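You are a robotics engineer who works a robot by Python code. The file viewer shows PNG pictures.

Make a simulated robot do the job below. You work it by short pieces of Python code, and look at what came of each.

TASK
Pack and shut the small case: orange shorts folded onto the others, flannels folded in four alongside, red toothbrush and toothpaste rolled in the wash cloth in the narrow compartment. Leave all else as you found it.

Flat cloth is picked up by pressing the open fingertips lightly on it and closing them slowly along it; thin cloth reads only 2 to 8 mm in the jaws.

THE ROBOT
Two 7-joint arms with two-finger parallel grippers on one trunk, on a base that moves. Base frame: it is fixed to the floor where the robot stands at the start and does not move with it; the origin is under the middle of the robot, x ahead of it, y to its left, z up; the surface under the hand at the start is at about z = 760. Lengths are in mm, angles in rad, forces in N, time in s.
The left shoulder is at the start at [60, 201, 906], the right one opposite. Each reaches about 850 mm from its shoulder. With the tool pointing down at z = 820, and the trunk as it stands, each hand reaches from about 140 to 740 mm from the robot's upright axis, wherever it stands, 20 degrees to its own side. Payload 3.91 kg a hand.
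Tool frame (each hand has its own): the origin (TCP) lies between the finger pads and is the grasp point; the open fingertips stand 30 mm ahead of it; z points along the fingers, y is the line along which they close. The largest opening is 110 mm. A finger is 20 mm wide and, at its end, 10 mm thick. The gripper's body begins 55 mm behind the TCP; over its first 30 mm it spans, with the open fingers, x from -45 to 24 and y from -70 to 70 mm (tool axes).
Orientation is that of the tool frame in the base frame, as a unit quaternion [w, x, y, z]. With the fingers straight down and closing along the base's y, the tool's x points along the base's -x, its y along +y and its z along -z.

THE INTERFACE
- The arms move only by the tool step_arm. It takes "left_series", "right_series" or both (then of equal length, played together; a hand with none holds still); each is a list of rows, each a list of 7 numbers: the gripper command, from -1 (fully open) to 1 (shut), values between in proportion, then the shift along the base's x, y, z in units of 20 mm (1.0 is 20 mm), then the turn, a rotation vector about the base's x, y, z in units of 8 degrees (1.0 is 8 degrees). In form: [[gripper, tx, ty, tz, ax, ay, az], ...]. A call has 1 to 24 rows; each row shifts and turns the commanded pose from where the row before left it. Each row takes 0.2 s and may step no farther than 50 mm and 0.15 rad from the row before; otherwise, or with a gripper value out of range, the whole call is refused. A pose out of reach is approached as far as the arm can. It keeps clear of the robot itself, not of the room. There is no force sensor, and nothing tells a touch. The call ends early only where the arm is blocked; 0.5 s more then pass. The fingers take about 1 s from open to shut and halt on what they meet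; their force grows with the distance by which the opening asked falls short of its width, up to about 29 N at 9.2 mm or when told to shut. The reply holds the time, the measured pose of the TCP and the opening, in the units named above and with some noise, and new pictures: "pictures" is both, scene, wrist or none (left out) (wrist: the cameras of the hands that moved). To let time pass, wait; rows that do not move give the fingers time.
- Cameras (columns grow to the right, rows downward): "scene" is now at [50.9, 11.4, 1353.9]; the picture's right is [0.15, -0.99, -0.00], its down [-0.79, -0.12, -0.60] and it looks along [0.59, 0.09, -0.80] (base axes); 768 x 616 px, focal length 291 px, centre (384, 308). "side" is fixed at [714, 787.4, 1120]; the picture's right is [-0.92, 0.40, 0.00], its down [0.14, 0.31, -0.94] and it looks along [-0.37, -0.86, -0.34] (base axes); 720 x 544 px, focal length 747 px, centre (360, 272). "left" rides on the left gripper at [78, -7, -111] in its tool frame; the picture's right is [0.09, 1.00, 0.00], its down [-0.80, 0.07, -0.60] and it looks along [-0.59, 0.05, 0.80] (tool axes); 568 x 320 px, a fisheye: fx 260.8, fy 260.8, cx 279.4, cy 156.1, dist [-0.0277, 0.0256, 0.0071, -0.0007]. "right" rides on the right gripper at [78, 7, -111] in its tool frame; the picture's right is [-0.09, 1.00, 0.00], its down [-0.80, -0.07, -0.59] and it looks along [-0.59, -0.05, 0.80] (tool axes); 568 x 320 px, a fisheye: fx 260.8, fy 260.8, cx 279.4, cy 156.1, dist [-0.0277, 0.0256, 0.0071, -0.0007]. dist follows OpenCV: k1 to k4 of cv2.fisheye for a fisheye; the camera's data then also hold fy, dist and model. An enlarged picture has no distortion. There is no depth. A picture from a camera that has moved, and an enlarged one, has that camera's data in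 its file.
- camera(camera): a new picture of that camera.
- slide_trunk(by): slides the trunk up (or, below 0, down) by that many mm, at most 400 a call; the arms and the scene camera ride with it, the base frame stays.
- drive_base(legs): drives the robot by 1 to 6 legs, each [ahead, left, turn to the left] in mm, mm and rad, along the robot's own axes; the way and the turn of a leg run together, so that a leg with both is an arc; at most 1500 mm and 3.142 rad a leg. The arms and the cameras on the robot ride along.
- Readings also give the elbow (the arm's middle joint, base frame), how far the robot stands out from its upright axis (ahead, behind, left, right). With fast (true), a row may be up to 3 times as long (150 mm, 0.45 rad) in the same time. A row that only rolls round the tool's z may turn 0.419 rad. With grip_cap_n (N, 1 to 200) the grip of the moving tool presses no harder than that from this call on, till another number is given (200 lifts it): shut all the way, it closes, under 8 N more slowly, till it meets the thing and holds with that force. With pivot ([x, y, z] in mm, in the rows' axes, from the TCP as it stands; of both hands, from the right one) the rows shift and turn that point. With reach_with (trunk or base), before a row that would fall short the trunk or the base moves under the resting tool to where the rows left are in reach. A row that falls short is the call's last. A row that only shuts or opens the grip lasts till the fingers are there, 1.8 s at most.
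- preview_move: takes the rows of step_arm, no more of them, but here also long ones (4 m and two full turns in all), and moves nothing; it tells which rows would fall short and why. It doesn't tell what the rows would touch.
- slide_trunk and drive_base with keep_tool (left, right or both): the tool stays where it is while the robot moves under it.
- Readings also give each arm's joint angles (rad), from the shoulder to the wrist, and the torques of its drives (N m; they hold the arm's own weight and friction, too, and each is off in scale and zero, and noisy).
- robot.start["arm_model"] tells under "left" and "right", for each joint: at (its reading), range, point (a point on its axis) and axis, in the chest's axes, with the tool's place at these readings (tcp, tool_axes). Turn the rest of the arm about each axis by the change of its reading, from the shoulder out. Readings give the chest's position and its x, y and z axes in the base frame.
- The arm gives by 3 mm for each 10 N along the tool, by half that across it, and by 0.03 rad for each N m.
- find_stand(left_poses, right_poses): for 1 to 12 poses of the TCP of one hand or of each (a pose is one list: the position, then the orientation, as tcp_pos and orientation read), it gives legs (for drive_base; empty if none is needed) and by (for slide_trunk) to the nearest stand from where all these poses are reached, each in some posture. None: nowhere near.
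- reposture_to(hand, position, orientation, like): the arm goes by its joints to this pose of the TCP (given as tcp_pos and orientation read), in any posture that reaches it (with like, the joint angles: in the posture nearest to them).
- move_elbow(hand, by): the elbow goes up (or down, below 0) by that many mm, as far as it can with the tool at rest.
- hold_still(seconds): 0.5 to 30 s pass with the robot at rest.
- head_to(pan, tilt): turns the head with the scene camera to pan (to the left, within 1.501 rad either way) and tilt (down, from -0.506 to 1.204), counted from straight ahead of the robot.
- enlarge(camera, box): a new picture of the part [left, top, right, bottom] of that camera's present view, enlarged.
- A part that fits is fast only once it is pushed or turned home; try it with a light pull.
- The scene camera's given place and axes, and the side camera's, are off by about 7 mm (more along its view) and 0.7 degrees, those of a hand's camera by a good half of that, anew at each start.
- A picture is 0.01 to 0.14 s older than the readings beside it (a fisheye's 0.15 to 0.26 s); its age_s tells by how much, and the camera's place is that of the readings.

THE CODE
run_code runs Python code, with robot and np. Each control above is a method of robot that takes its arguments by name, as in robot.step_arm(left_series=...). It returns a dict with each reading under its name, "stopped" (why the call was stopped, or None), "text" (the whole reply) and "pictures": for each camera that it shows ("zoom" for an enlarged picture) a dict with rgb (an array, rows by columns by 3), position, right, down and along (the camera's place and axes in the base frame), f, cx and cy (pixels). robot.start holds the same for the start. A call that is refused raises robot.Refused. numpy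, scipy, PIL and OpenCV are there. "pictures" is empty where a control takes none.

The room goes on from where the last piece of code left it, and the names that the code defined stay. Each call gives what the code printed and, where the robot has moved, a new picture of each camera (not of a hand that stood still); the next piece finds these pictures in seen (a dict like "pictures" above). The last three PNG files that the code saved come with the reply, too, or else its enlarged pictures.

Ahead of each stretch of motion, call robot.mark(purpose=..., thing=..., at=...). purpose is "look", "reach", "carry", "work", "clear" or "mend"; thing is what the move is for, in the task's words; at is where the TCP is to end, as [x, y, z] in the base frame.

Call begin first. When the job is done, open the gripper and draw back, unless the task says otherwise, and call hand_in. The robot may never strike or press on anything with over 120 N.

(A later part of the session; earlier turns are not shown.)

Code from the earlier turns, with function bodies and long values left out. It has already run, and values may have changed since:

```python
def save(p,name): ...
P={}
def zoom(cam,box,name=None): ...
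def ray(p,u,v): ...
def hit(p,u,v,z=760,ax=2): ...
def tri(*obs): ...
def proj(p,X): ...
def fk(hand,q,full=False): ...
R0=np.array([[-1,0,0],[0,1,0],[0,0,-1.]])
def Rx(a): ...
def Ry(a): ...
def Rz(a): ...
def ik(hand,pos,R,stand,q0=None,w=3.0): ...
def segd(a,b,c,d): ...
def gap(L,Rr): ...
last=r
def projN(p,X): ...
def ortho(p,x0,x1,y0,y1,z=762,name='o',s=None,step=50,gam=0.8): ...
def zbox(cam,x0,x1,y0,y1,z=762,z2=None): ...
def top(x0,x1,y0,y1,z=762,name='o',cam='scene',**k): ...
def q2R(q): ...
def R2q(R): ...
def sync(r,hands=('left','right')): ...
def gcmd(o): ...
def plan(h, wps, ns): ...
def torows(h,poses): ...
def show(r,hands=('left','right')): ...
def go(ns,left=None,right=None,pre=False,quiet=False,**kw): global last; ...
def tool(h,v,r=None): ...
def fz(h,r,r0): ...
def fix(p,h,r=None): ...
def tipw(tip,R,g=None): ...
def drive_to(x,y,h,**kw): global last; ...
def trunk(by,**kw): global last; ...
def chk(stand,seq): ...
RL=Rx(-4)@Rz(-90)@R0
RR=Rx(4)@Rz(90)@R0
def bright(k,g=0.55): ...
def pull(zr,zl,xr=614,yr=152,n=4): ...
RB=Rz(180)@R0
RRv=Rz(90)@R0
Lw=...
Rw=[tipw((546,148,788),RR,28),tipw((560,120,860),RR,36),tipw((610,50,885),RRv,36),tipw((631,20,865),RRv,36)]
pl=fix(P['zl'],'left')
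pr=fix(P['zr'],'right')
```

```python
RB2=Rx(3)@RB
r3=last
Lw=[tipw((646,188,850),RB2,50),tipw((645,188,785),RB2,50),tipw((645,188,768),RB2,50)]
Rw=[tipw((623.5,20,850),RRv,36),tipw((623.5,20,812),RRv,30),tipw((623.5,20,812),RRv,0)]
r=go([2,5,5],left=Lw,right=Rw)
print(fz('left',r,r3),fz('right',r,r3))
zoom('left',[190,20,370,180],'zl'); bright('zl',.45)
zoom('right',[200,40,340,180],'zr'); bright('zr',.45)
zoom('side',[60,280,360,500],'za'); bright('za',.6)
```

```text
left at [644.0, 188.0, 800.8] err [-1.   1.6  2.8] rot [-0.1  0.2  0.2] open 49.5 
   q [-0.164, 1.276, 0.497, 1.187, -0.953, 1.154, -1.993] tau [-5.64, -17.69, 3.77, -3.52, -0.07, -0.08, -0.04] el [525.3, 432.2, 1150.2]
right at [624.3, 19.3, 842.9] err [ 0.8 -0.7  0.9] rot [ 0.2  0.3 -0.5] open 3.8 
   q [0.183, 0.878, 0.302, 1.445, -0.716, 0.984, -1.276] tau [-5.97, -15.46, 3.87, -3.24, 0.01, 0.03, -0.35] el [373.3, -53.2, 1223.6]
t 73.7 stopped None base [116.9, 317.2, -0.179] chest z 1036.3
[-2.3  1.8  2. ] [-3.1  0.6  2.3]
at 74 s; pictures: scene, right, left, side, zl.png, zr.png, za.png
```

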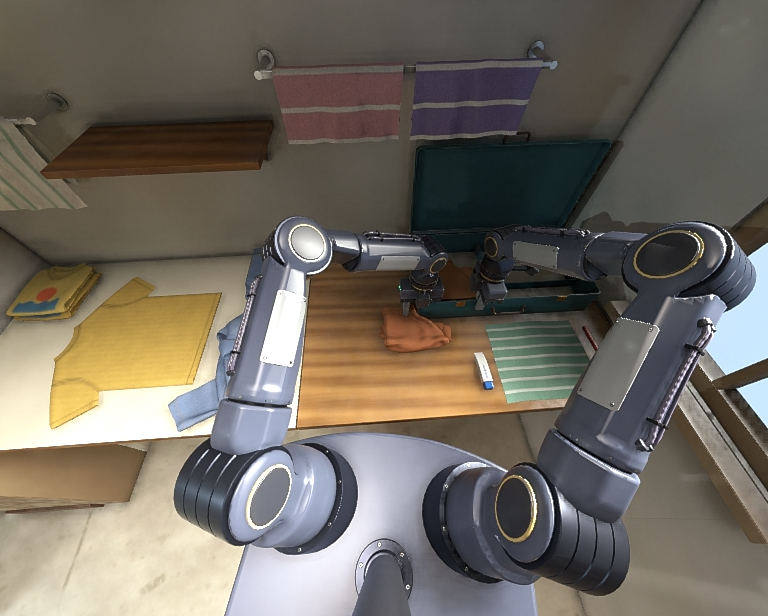

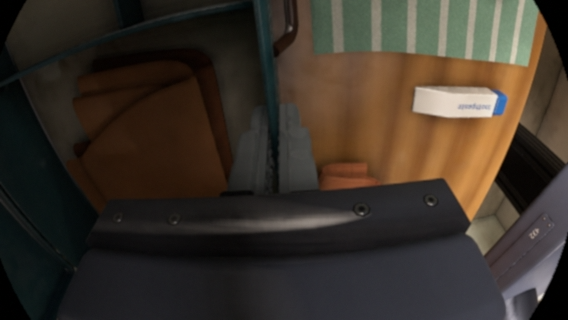

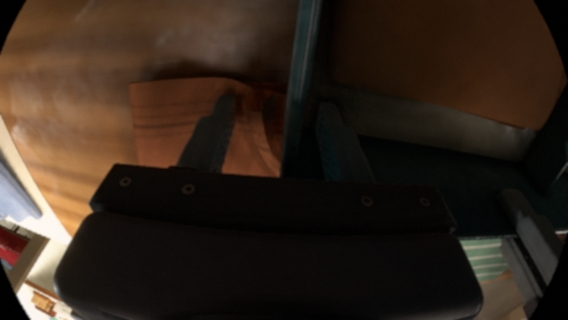

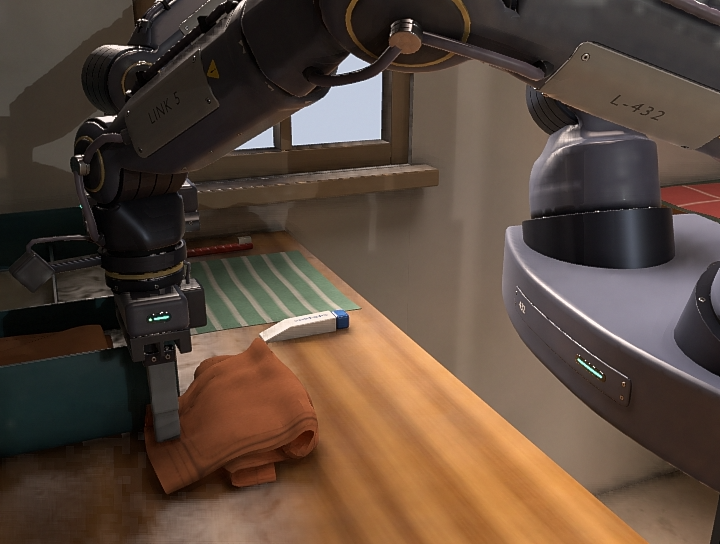

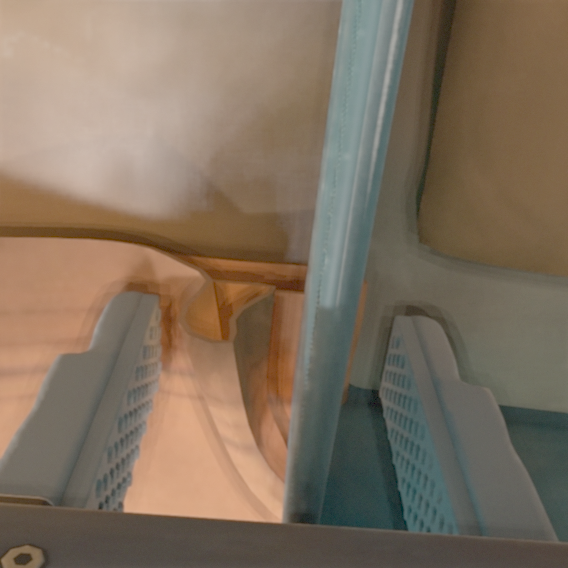

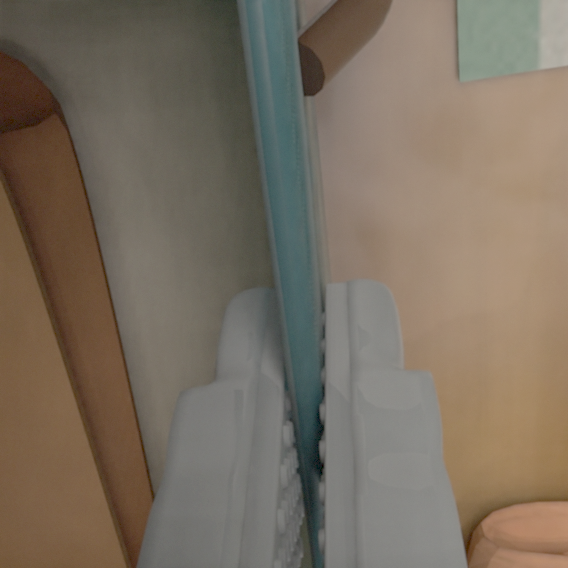

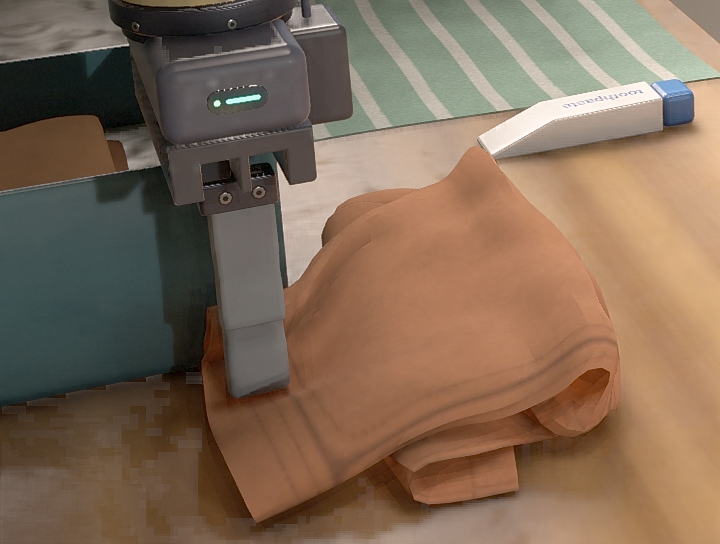

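```python
r4=last
r=go([3],left=[tipw((644,187,761),RB2,50)])
f=fz('left',r,r4); print(f)
r=go([8,2],left=[(None,None,0),(None,)],grip_cap_n=12)
print(fz('left',r,r4),fz('right',r,r4))
zoom('left',[190,20,370,180],'zl'); bright('zl',.45)
zoom('side',[60,280,360,500],'za'); bright('za',.6)
```

```text
left at [644.1, 187.1, 796.0] err [0.1 1.7 5. ] rot [-0.   0.2  0.2] open 49.5 
   q [-0.166, 1.285, 0.494, 1.185, -0.956, 1.147, -1.991] tau [-5.22, -13.09, 2.86, -3.21, -0.03, -0.8, -0.07] el [524.7, 432.0, 1146.5]
t 74.5 stopped None base [116.9, 317.2, -0.179] chest z 1036.5
[  3.   -3.6 -10.3]
left at [643.8, 182.7, 795.9] err [-0.2 -2.7  4.9] rot [-0.6  0.4 -0.3] open 10.3 
   q [-0.169, 1.29, 0.497, 1.176, -0.953, 1.141, -2.0] tau [-1.15, -15.78, -0.14, -2.34, -0.65, 1.64, 0.01] el [523.7, 430.3, 1144.1]
t 79.2 stopped None base [116.9, 317.2, -0.179] chest z 1036.4
[-1.7  8.5 -4.9] [ 1.3 -4.2 -0.7]
at 79 s; pictures: scene, left, side, zl.png, za.png
```

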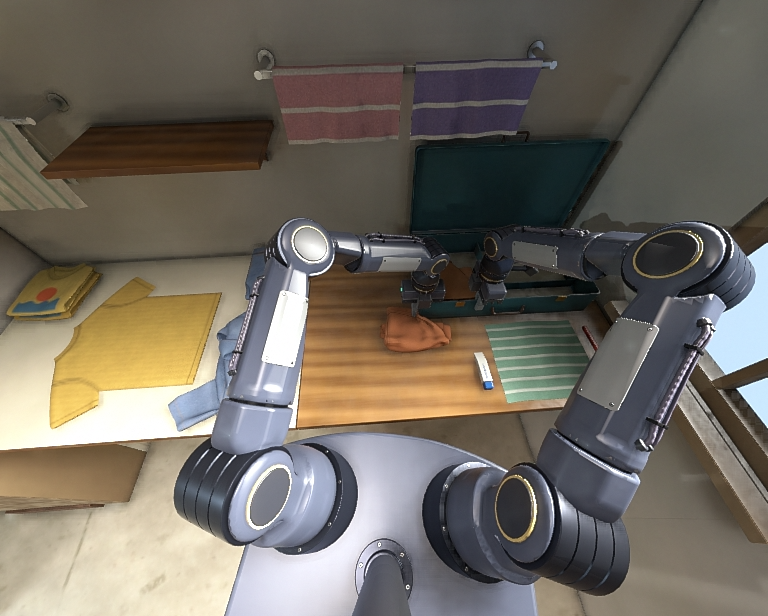

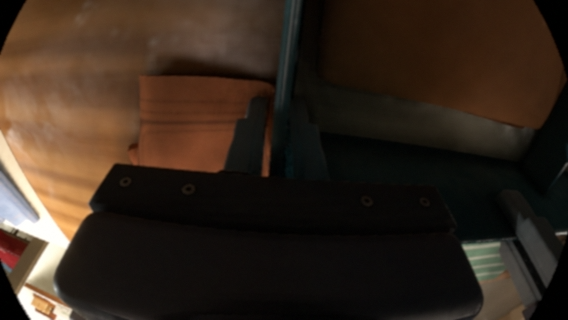

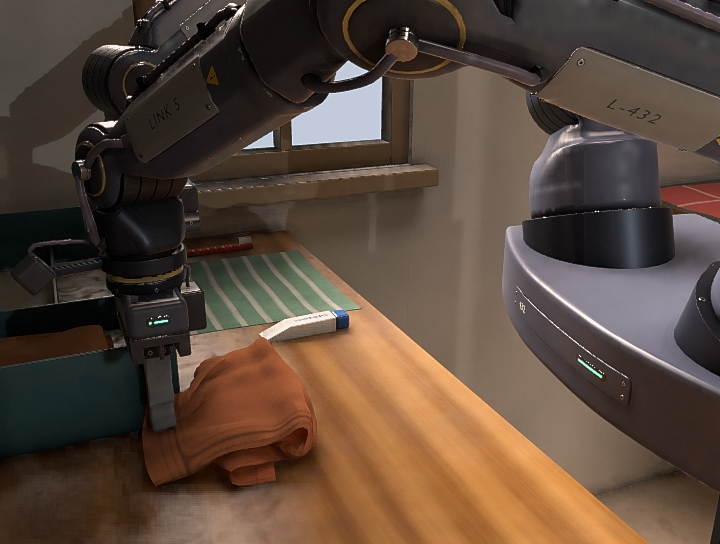

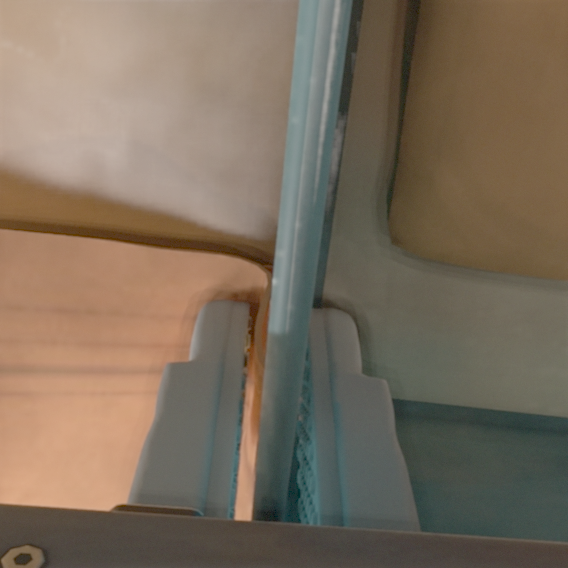

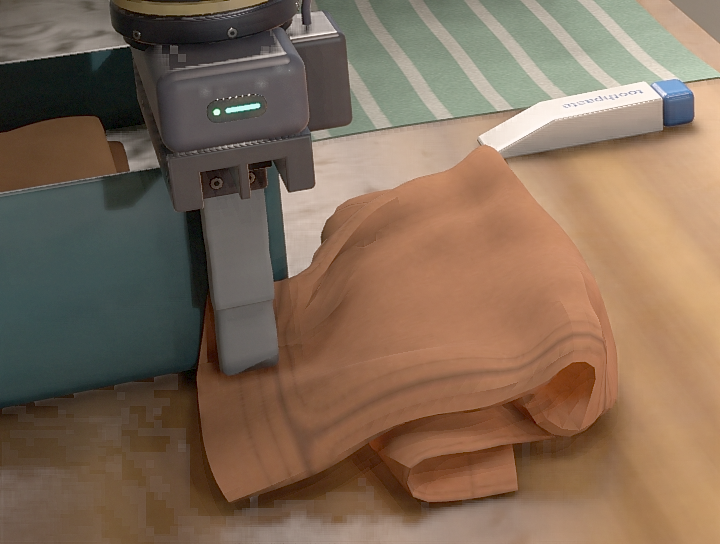

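```python
r=go([8],left=[tipw((643,186,796),RB2)])
print(fz('left',r,r4),fz('right',r,r4))
zoom('left',[190,20,370,180],'zl'); bright('zl',.45)
zoom('side',[60,280,360,500],'za'); bright('za',.6)
zoom('right',[200,100,340,210],'zr'); bright('zr',.45)
```

```text
left at [643.6, 182.4, 821.2] err [ 0.6 -2.  -4.8] rot [-0.8  0.5 -0.1] open 8.5 
   q [-0.175, 1.241, 0.511, 1.194, -0.927, 1.175, -2.005] tau [-4.97, -25.88, 4.16, -5.41, -0.36, 2.79, 0.06] el [523.5, 434.1, 1157.8]
t 81.2 stopped None base [116.9, 317.2, -0.179] chest z 1036.4
[-4.5  9.7 17.5] [  5.9  -4.  -16.6]
at 81 s; pictures: scene, right, left, side, zl.png, za.png, zr.png
```

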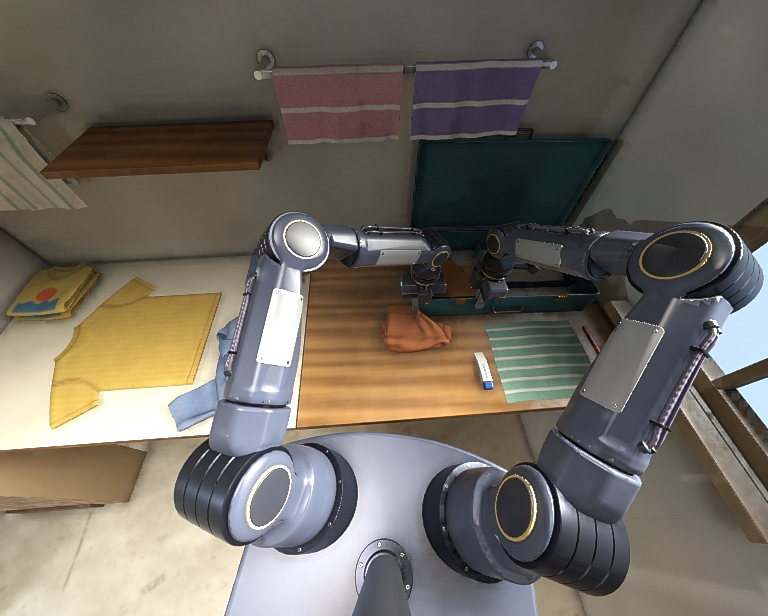

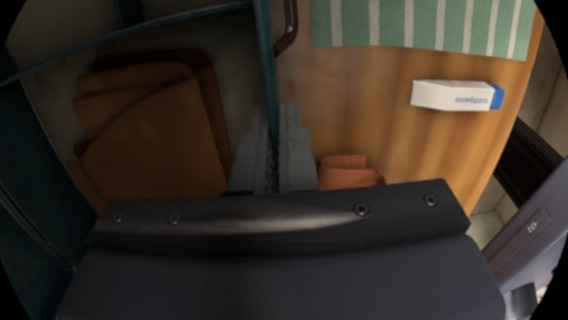

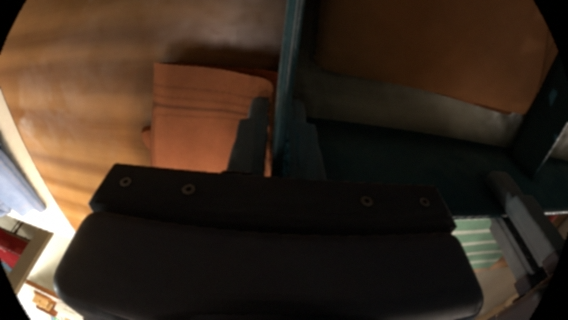

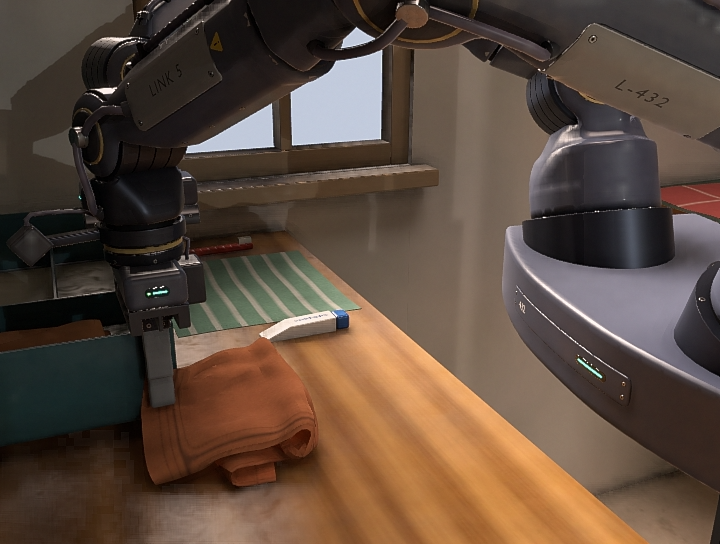

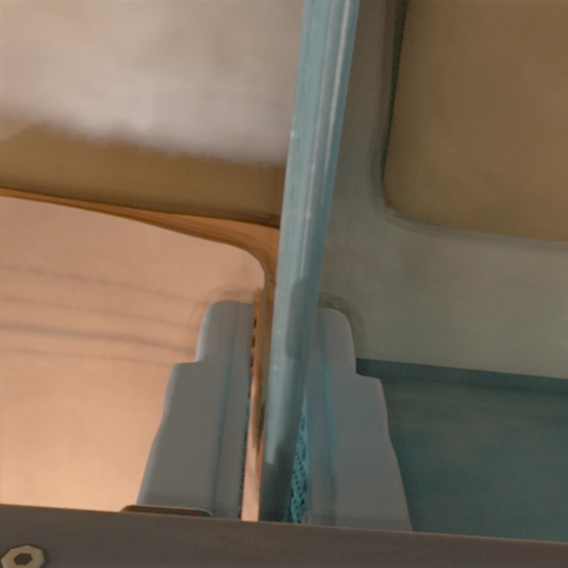

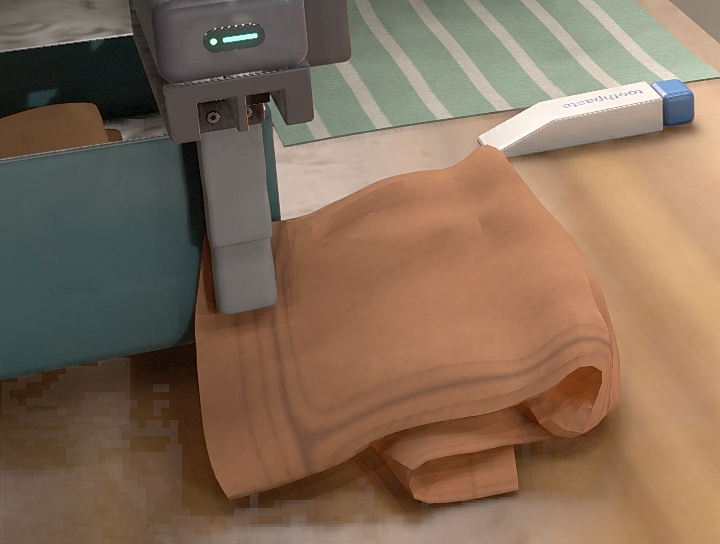

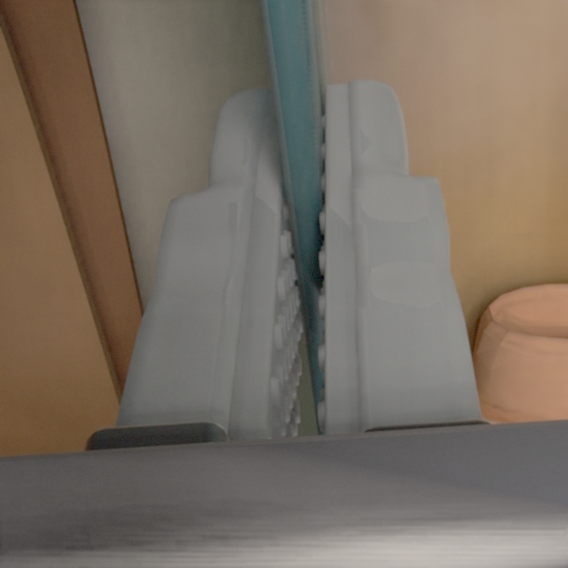

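```python
r=go([5],left=[tipw((643,183,779),RB2)])
print(fz('left',r,r4),fz('right',r,r4))
RB3=Rx(-1)@RB
r=go([3,3],left=[tipw((643,184,776),RB,22),tipw((643,185,766),RB3,24)],grip_cap_n=200)
print(fz('left',r,r4),fz('right',r,r4))
zoom('left',[190,20,370,180],'zl'); bright('zl',.45)
zoom('side',[60,280,360,500],'za'); bright('za',.6)
```

```text
left at [641.4, 182.2, 809.2] err [-1.6  0.8  0.2] rot [-0.6  0.6  0. ] open 8.9 
   q [-0.176, 1.264, 0.501, 1.185, -0.935, 1.162, -2.0] tau [-5.86, -19.94, 3.13, -5.7, -0.72, 0.29, 0.14] el [519.1, 430.1, 1153.5]
t 82.5 stopped None base [116.9, 317.3, -0.179] chest z 1036.3
[3.5 0.8 2.7] [ 2.7 -4.8 -1.5]
left at [642.6, 187.7, 798.2] err [-0.4  2.2  2.2] rot [ 0.1  0.1 -0. ] open 23.6 
   q [-0.133, 1.255, 0.504, 1.237, -0.946, 1.075, -1.998] tau [-5.67, -17.05, 3.47, -3.26, -0.04, 0.01, -0.06] el [525.1, 444.5, 1145.8]
t 84.6 stopped None base [116.9, 317.2, -0.179] chest z 1036.4
[-0.3 -0.1 -1.1] [ 3.  -2.8 -0.1]
at 85 s; pictures: scene, right, left, side, zl.png, za.png
```

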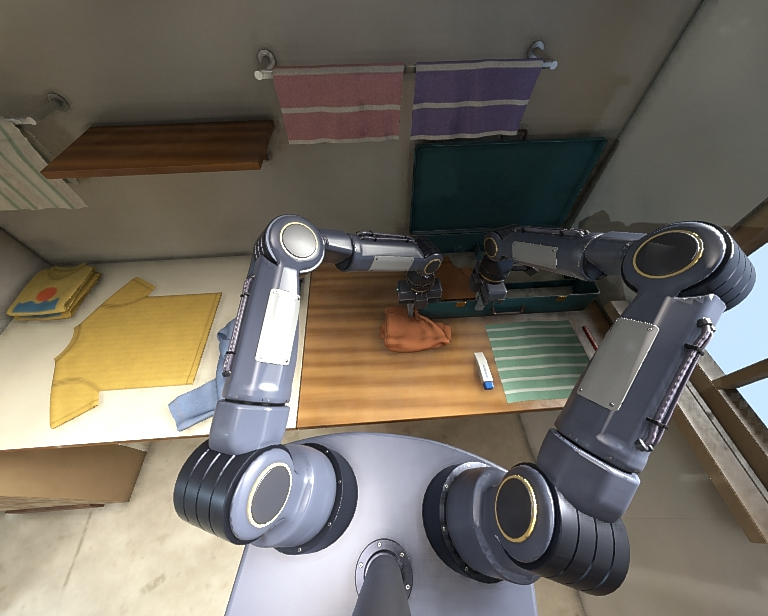

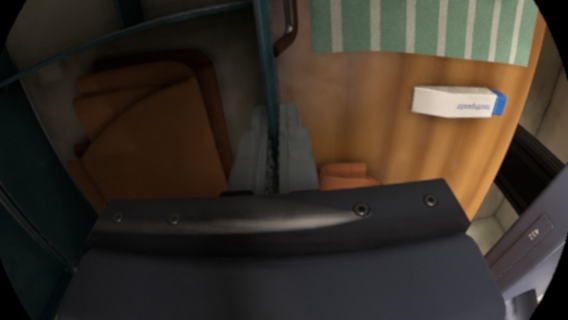

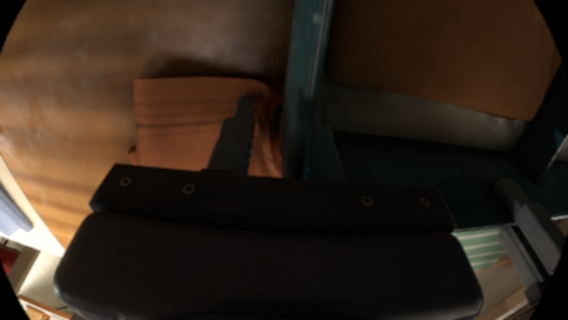

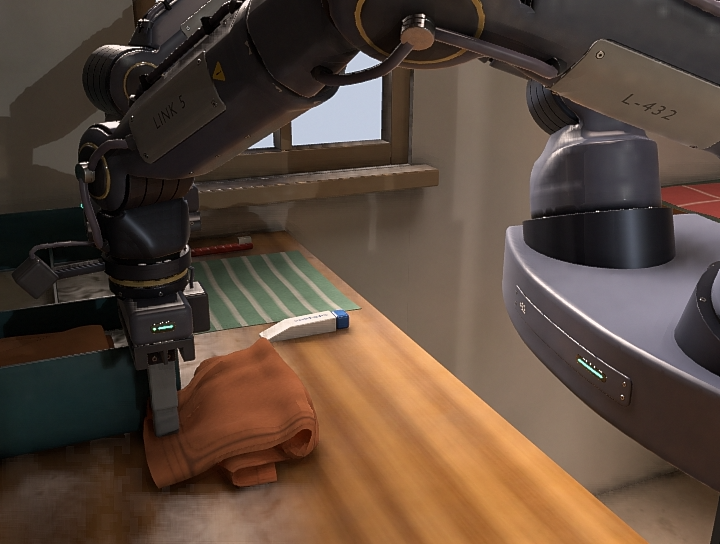

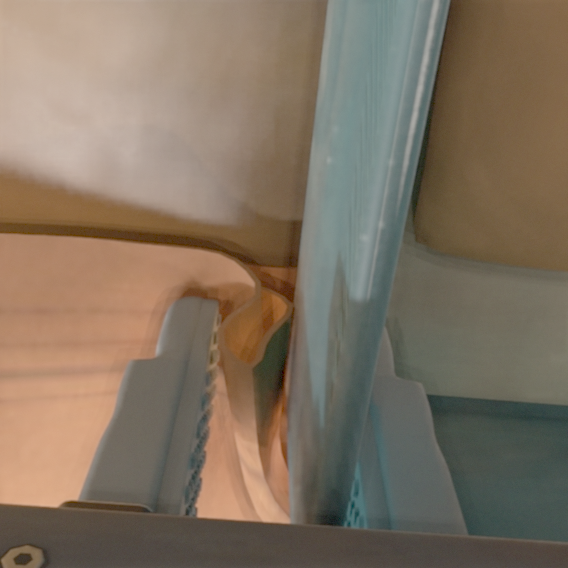

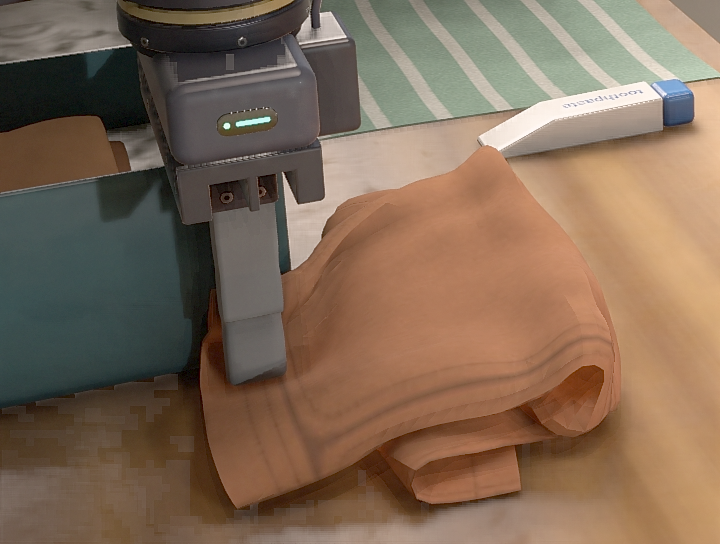

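```python
r=go([1,9,1],left=[tipw((643,185,765),RB3,34),tipw((643,214,765.5),RB3,98),tipw((643,216,765.5),RB3,98)])
print(fz('left',r,r4),fz('right',r,r4))
zoom('left',[130,20,370,180],'zl'); bright('zl',.45)
zoom('side',[60,280,360,500],'za'); bright('za',.6)
```

```text
left at [643.5, 218.8, 798.0] err [0.5 2.3 2.5] rot [ 0.2  0.5 -0. ] open 97.8 
   q [-0.059, 1.213, 0.52, 1.318, -0.974, 1.056, -2.004] tau [-4.94, -16.39, 3.29, -2.87, -0.1, 0.05, -0.1] el [528.4, 472.3, 1156.1]
t 87.2 stopped None base [116.9, 317.2, -0.179] chest z 1037.4
[-0.6  0.4 -2.5] [ 2.7 -2.8 -0. ]
at 87 s; pictures: scene, left, side, zl.png, za.png
```

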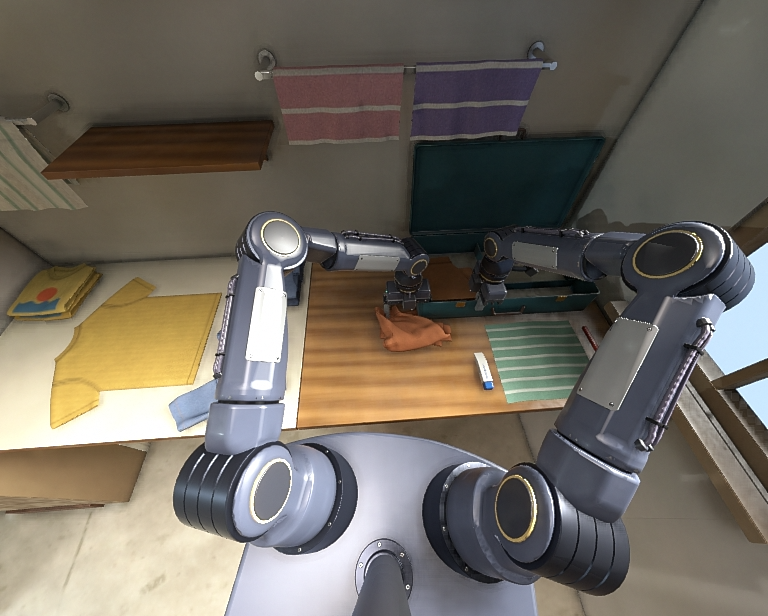

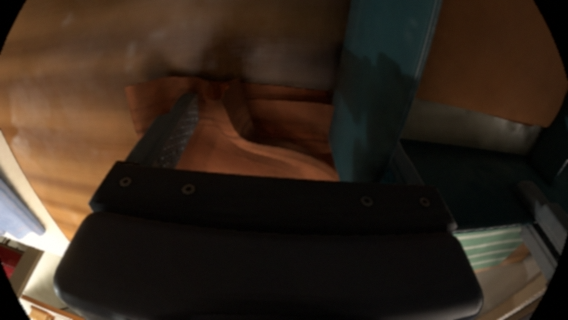

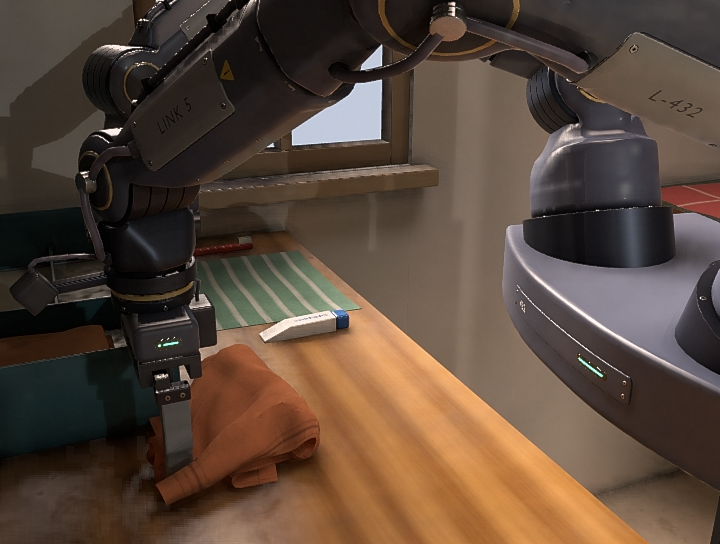

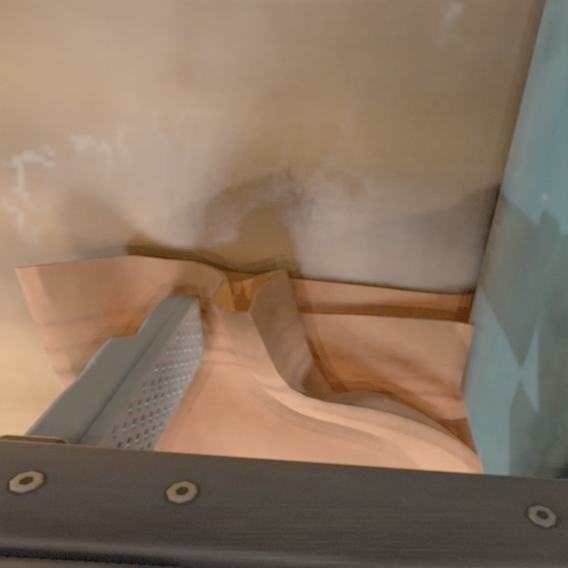

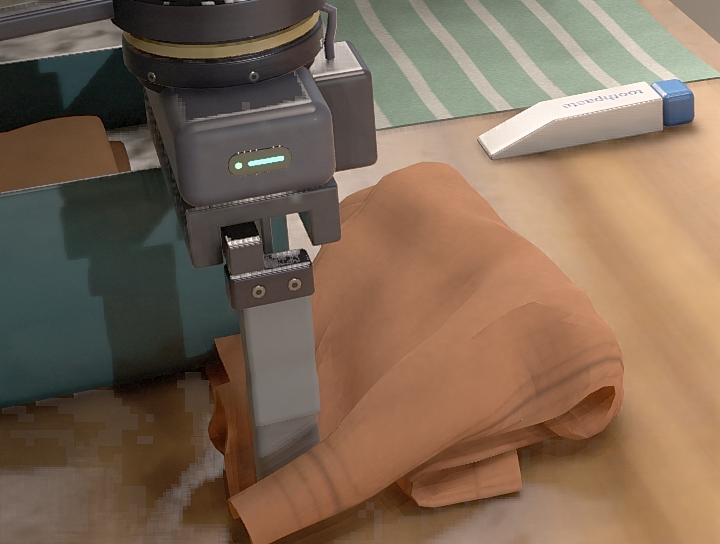

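```python
pl=fix(P['zl'],'left')
print(hit(pl,472,322,766),hit(pl,463,395,766),hit(pl,476,293,761),hit(pl,300,312,765),hit(pl,290,280,762),hit(pl,330,390,766),hit(pl,287,270,780))
r=go([5,3,4],left=[tipw((644,214,850),RB,94),tipw((643,227,856),RB,44),tipw((642,227,795),RB,32)])
zoom('left',[170,20,390,180],'zl'); bright('zl',.45)
zoom('side',[60,280,360,500],'za'); bright('za',.6)
```

```text
[648.7 185.7 766. ] [620.9 182.8 766. ] [656.4 185.2 761. ] [647.1 240.4 765. ] [656.  243.8 762. ] [619.3 229.6 766. ] [665.8 242.7 780. ]
left at [640.3, 229.6, 825.6] err [-1.7  2.6  0.6] rot [0.1 0.1 0.1] open 31.5 
   q [-0.065, 1.138, 0.518, 1.358, -0.941, 1.091, -2.012] tau [-5.86, -17.05, 4.27, -3.45, 0.02, -0.12, -0.03] el [519.4, 480.1, 1177.2]
t 90.3 stopped None base [116.9, 317.2, -0.179] chest z 1037.4
at 90 s; pictures: scene, left, side, zl.png, za.png
```

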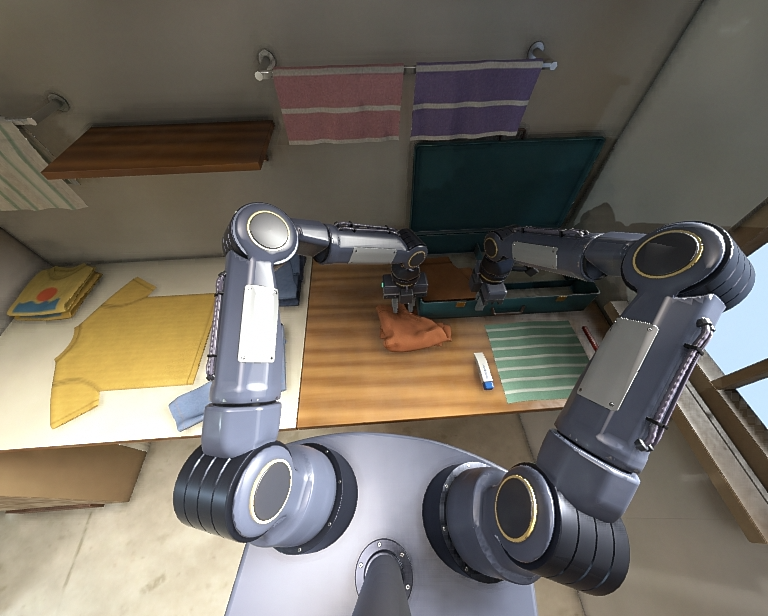

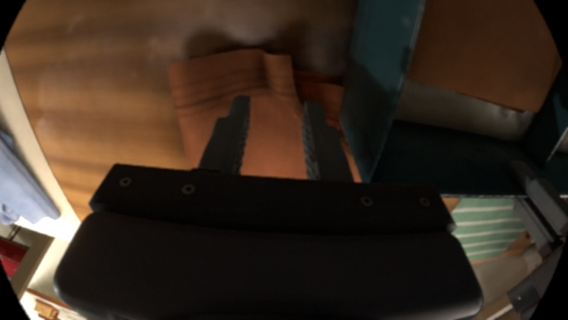

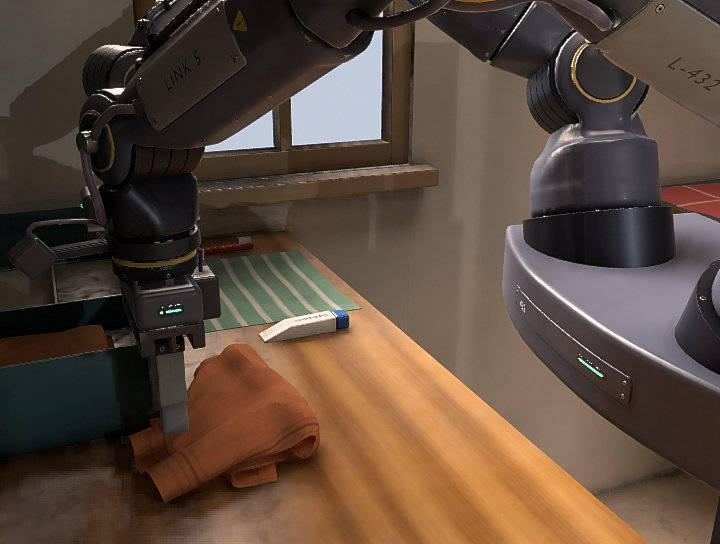

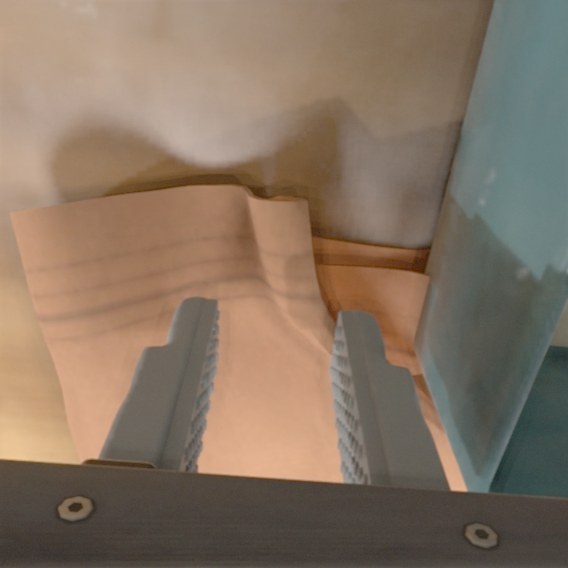

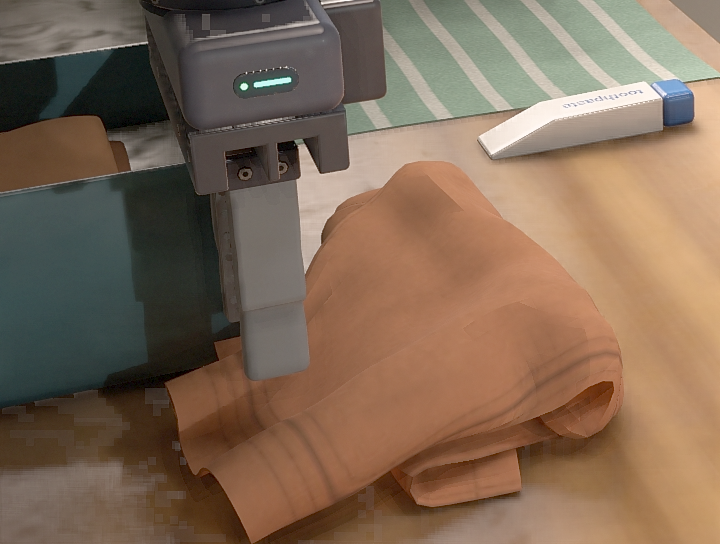

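```python
pl=fix(P['zl'],'left')
print([hit(pl,u,v,775) for u,v in((308,200),(320,290),(335,330))],hit(pl,428,275,766),hit(pl,318,266,766))
r5=last
r=go([4,3,1,6],left=[tipw((641,205,790),Rx(-4)@RB,3),tipw((641,204,765),Rx(-4)@RB,3),tipw((641,205,765),Rx(-4)@RB,10),tipw((641,226,764),RB,40)])
print(fz('left',r,r5))
zoom('left',[170,20,390,180],'zl'); bright('zl',.45)
zoom('side',[60,280,360,500],'za'); bright('za',.6)
```

```text
[array([671. , 226.9, 775. ]), array([645. , 220.1, 775. ]), array([631.9, 213.5, 775. ])] [649.4 185.3 766. ] [649.2 220.8 766. ]
left at [640.2, 228.3, 795.5] err [-0.8  2.3  1.5] rot [-0.1  0.1  0. ] open 39.5 
   q [-0.054, 1.196, 0.504, 1.351, -0.976, 1.044, -1.997] tau [-4.97, -16.19, 3.14, -3.02, -0.08, 0.22, -0.12] el [529.1, 477.5, 1159.1]
t 93.3 stopped None base [116.9, 317.2, -0.179] chest z 1037.2
[-0.4  1.5 -2.2]
at 93 s; pictures: scene, left, side, zl.png, za.png
```

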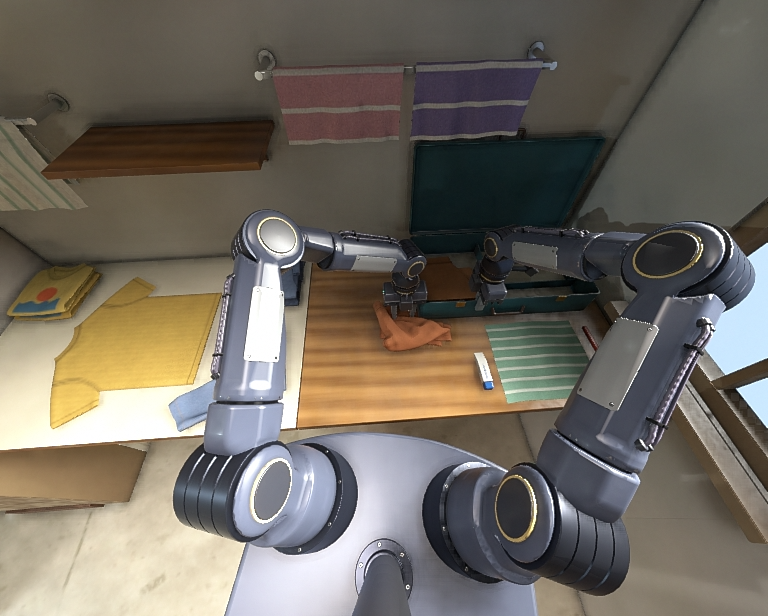

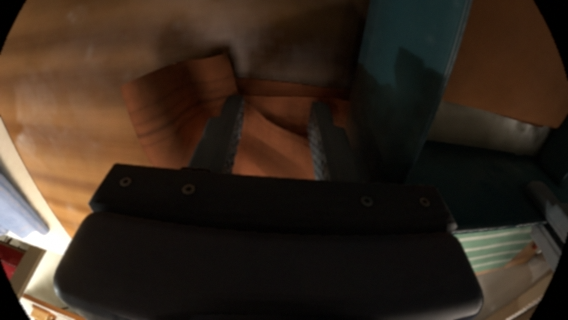

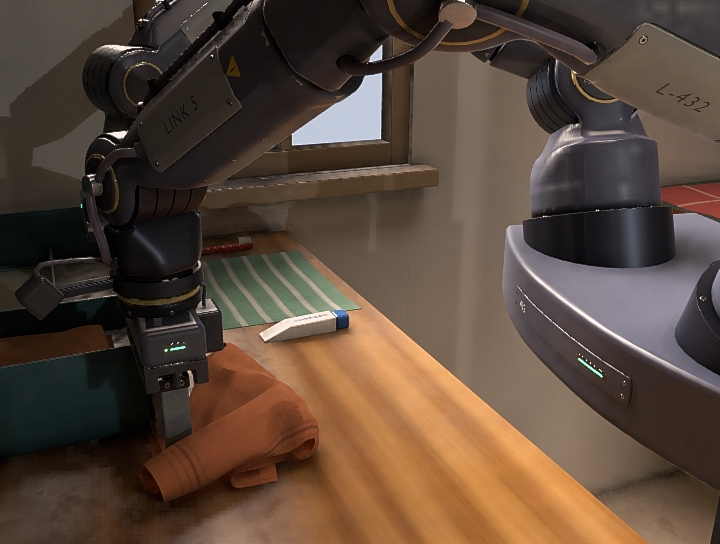

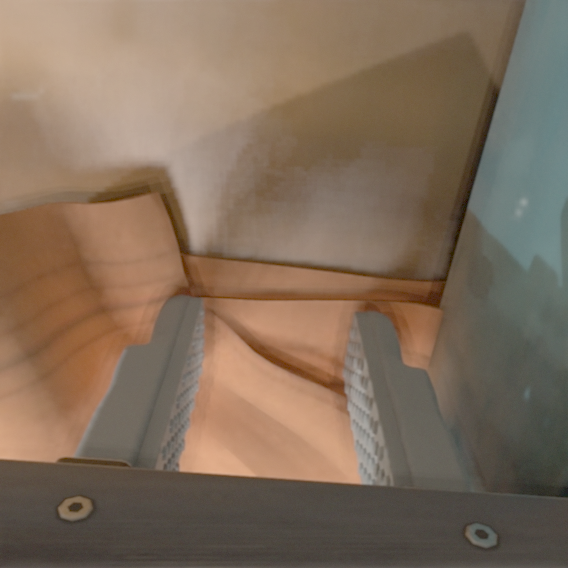

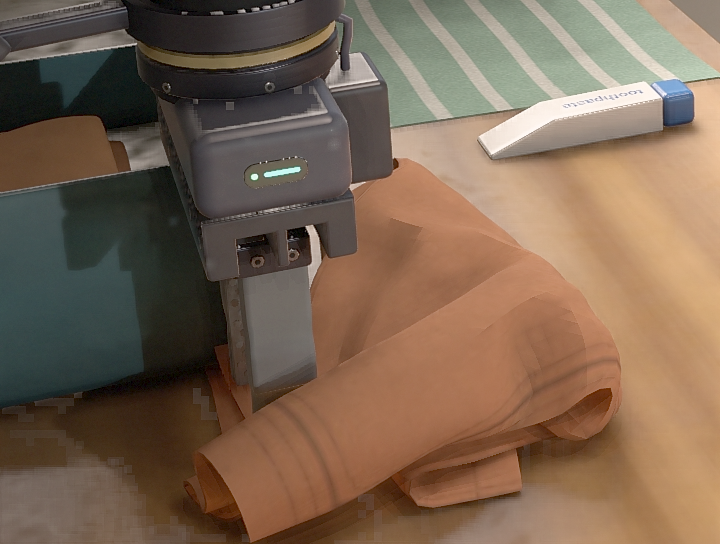

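```python
r=go([1,8,3,1],left=[tipw((640,226,760.5),RB,39),tipw((640,212,760.5),RB,10),tipw((640,211,760.5),RB,0),(None,)])
print(fz('left',r,r5))
r=go([2,4],left=[tipw((640,213,765),RB),tipw((638,228,766),RB)])
print(fz('left',r,r5),fz('right',r,r4))
zoom('left',[170,20,390,180],'zl'); bright('zl',.45)
zoom('side',[60,280,360,500],'za'); bright('za',.6)
```

```text
left at [641.0, 213.4, 795.6] err [1.  2.4 5.1] rot [-0.1  0.3  0.2] open 2.0 
   q [-0.082, 1.225, 0.504, 1.302, -0.967, 1.063, -1.997] tau [-5.51, -13.66, 3.34, -2.77, 0.06, -0.61, -0.05] el [529.1, 465.7, 1153.1]
t 101.6 stopped None base [116.9, 317.2, -0.179] chest z 1037.2
[ 1.3 -2.2 -7.6]
left at [637.0, 231.0, 798.7] err [-1.   3.   2.7] rot [-0.2  0.3  0.1] open 2.0 
   q [-0.051, 1.183, 0.501, 1.367, -0.969, 1.037, -1.995] tau [-5.25, -15.68, 3.71, -3.49, -0.01, 0.04, -0.12] el [528.4, 480.0, 1160.3]
t 103.4 stopped None base [116.9, 317.2, -0.179] chest z 1037.2
[ 0.9 -0.2 -3.3] [ 3.2 -2.   0.3]
at 103 s; pictures: scene, left, side, zl.png, za.png
```

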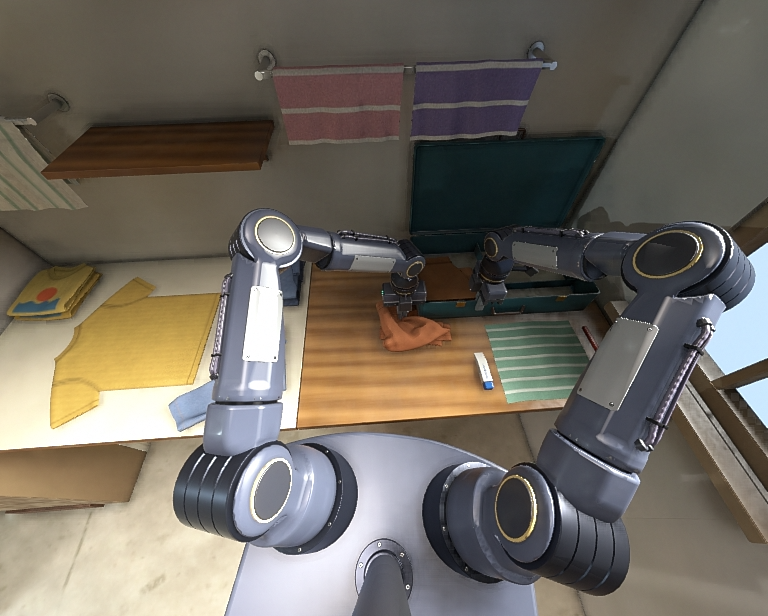

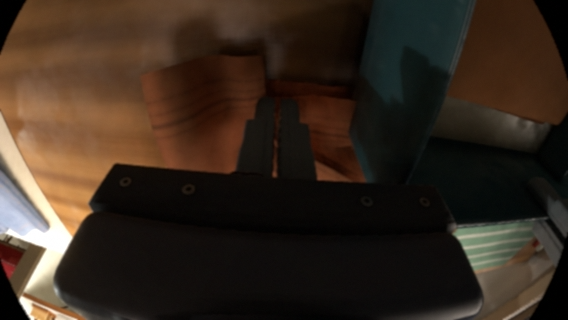

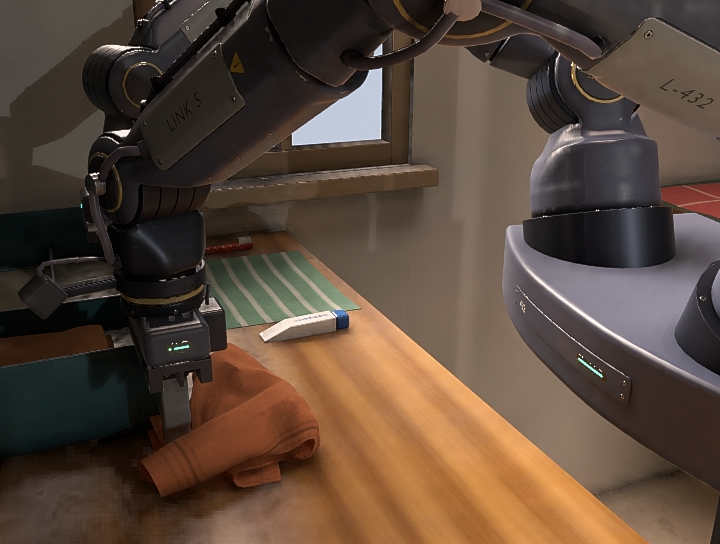

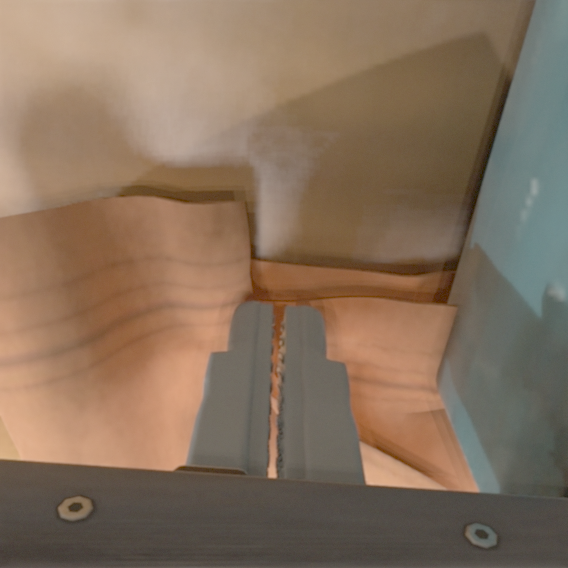

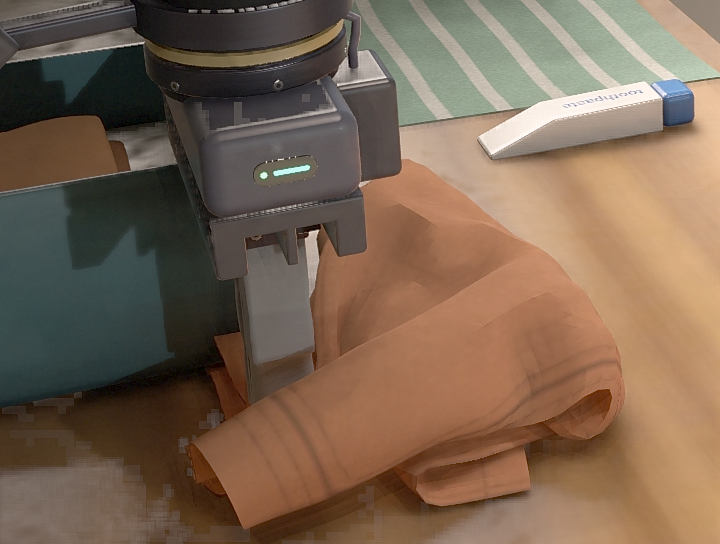

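```python
r=go([4,5,4],left=[tipw((640,255,825),RB),tipw((640,335,835),RB),tipw((640,385,785),RB)])
r6=r
zoom('side',[0,280,400,544],'za'); bright('za',.6)
zoom('left',[170,20,500,200],'zl'); bright('zl',.45)
print(fz('left',r,r5),fz('right',r,r4))
```

```text
left at [639.2, 386.0, 817.3] err [-0.8  1.   2.3] rot [0.1 0.3 0.1] open 2.0 
   q [0.276, 0.918, 0.511, 1.653, -0.983, 0.958, -2.18] tau [-5.28, -15.25, 3.63, -3.01, -0.18, -0.04, -0.01] el [490.9, 592.1, 1206.9]
t 106.4 stopped None base [116.9, 317.2, -0.179] chest z 1035.9
[ 0.5 -0.3 -4.6] [ 4.2 -0.5 -0.4]
at 107 s; pictures: scene, left, side, za.png, zl.png
```

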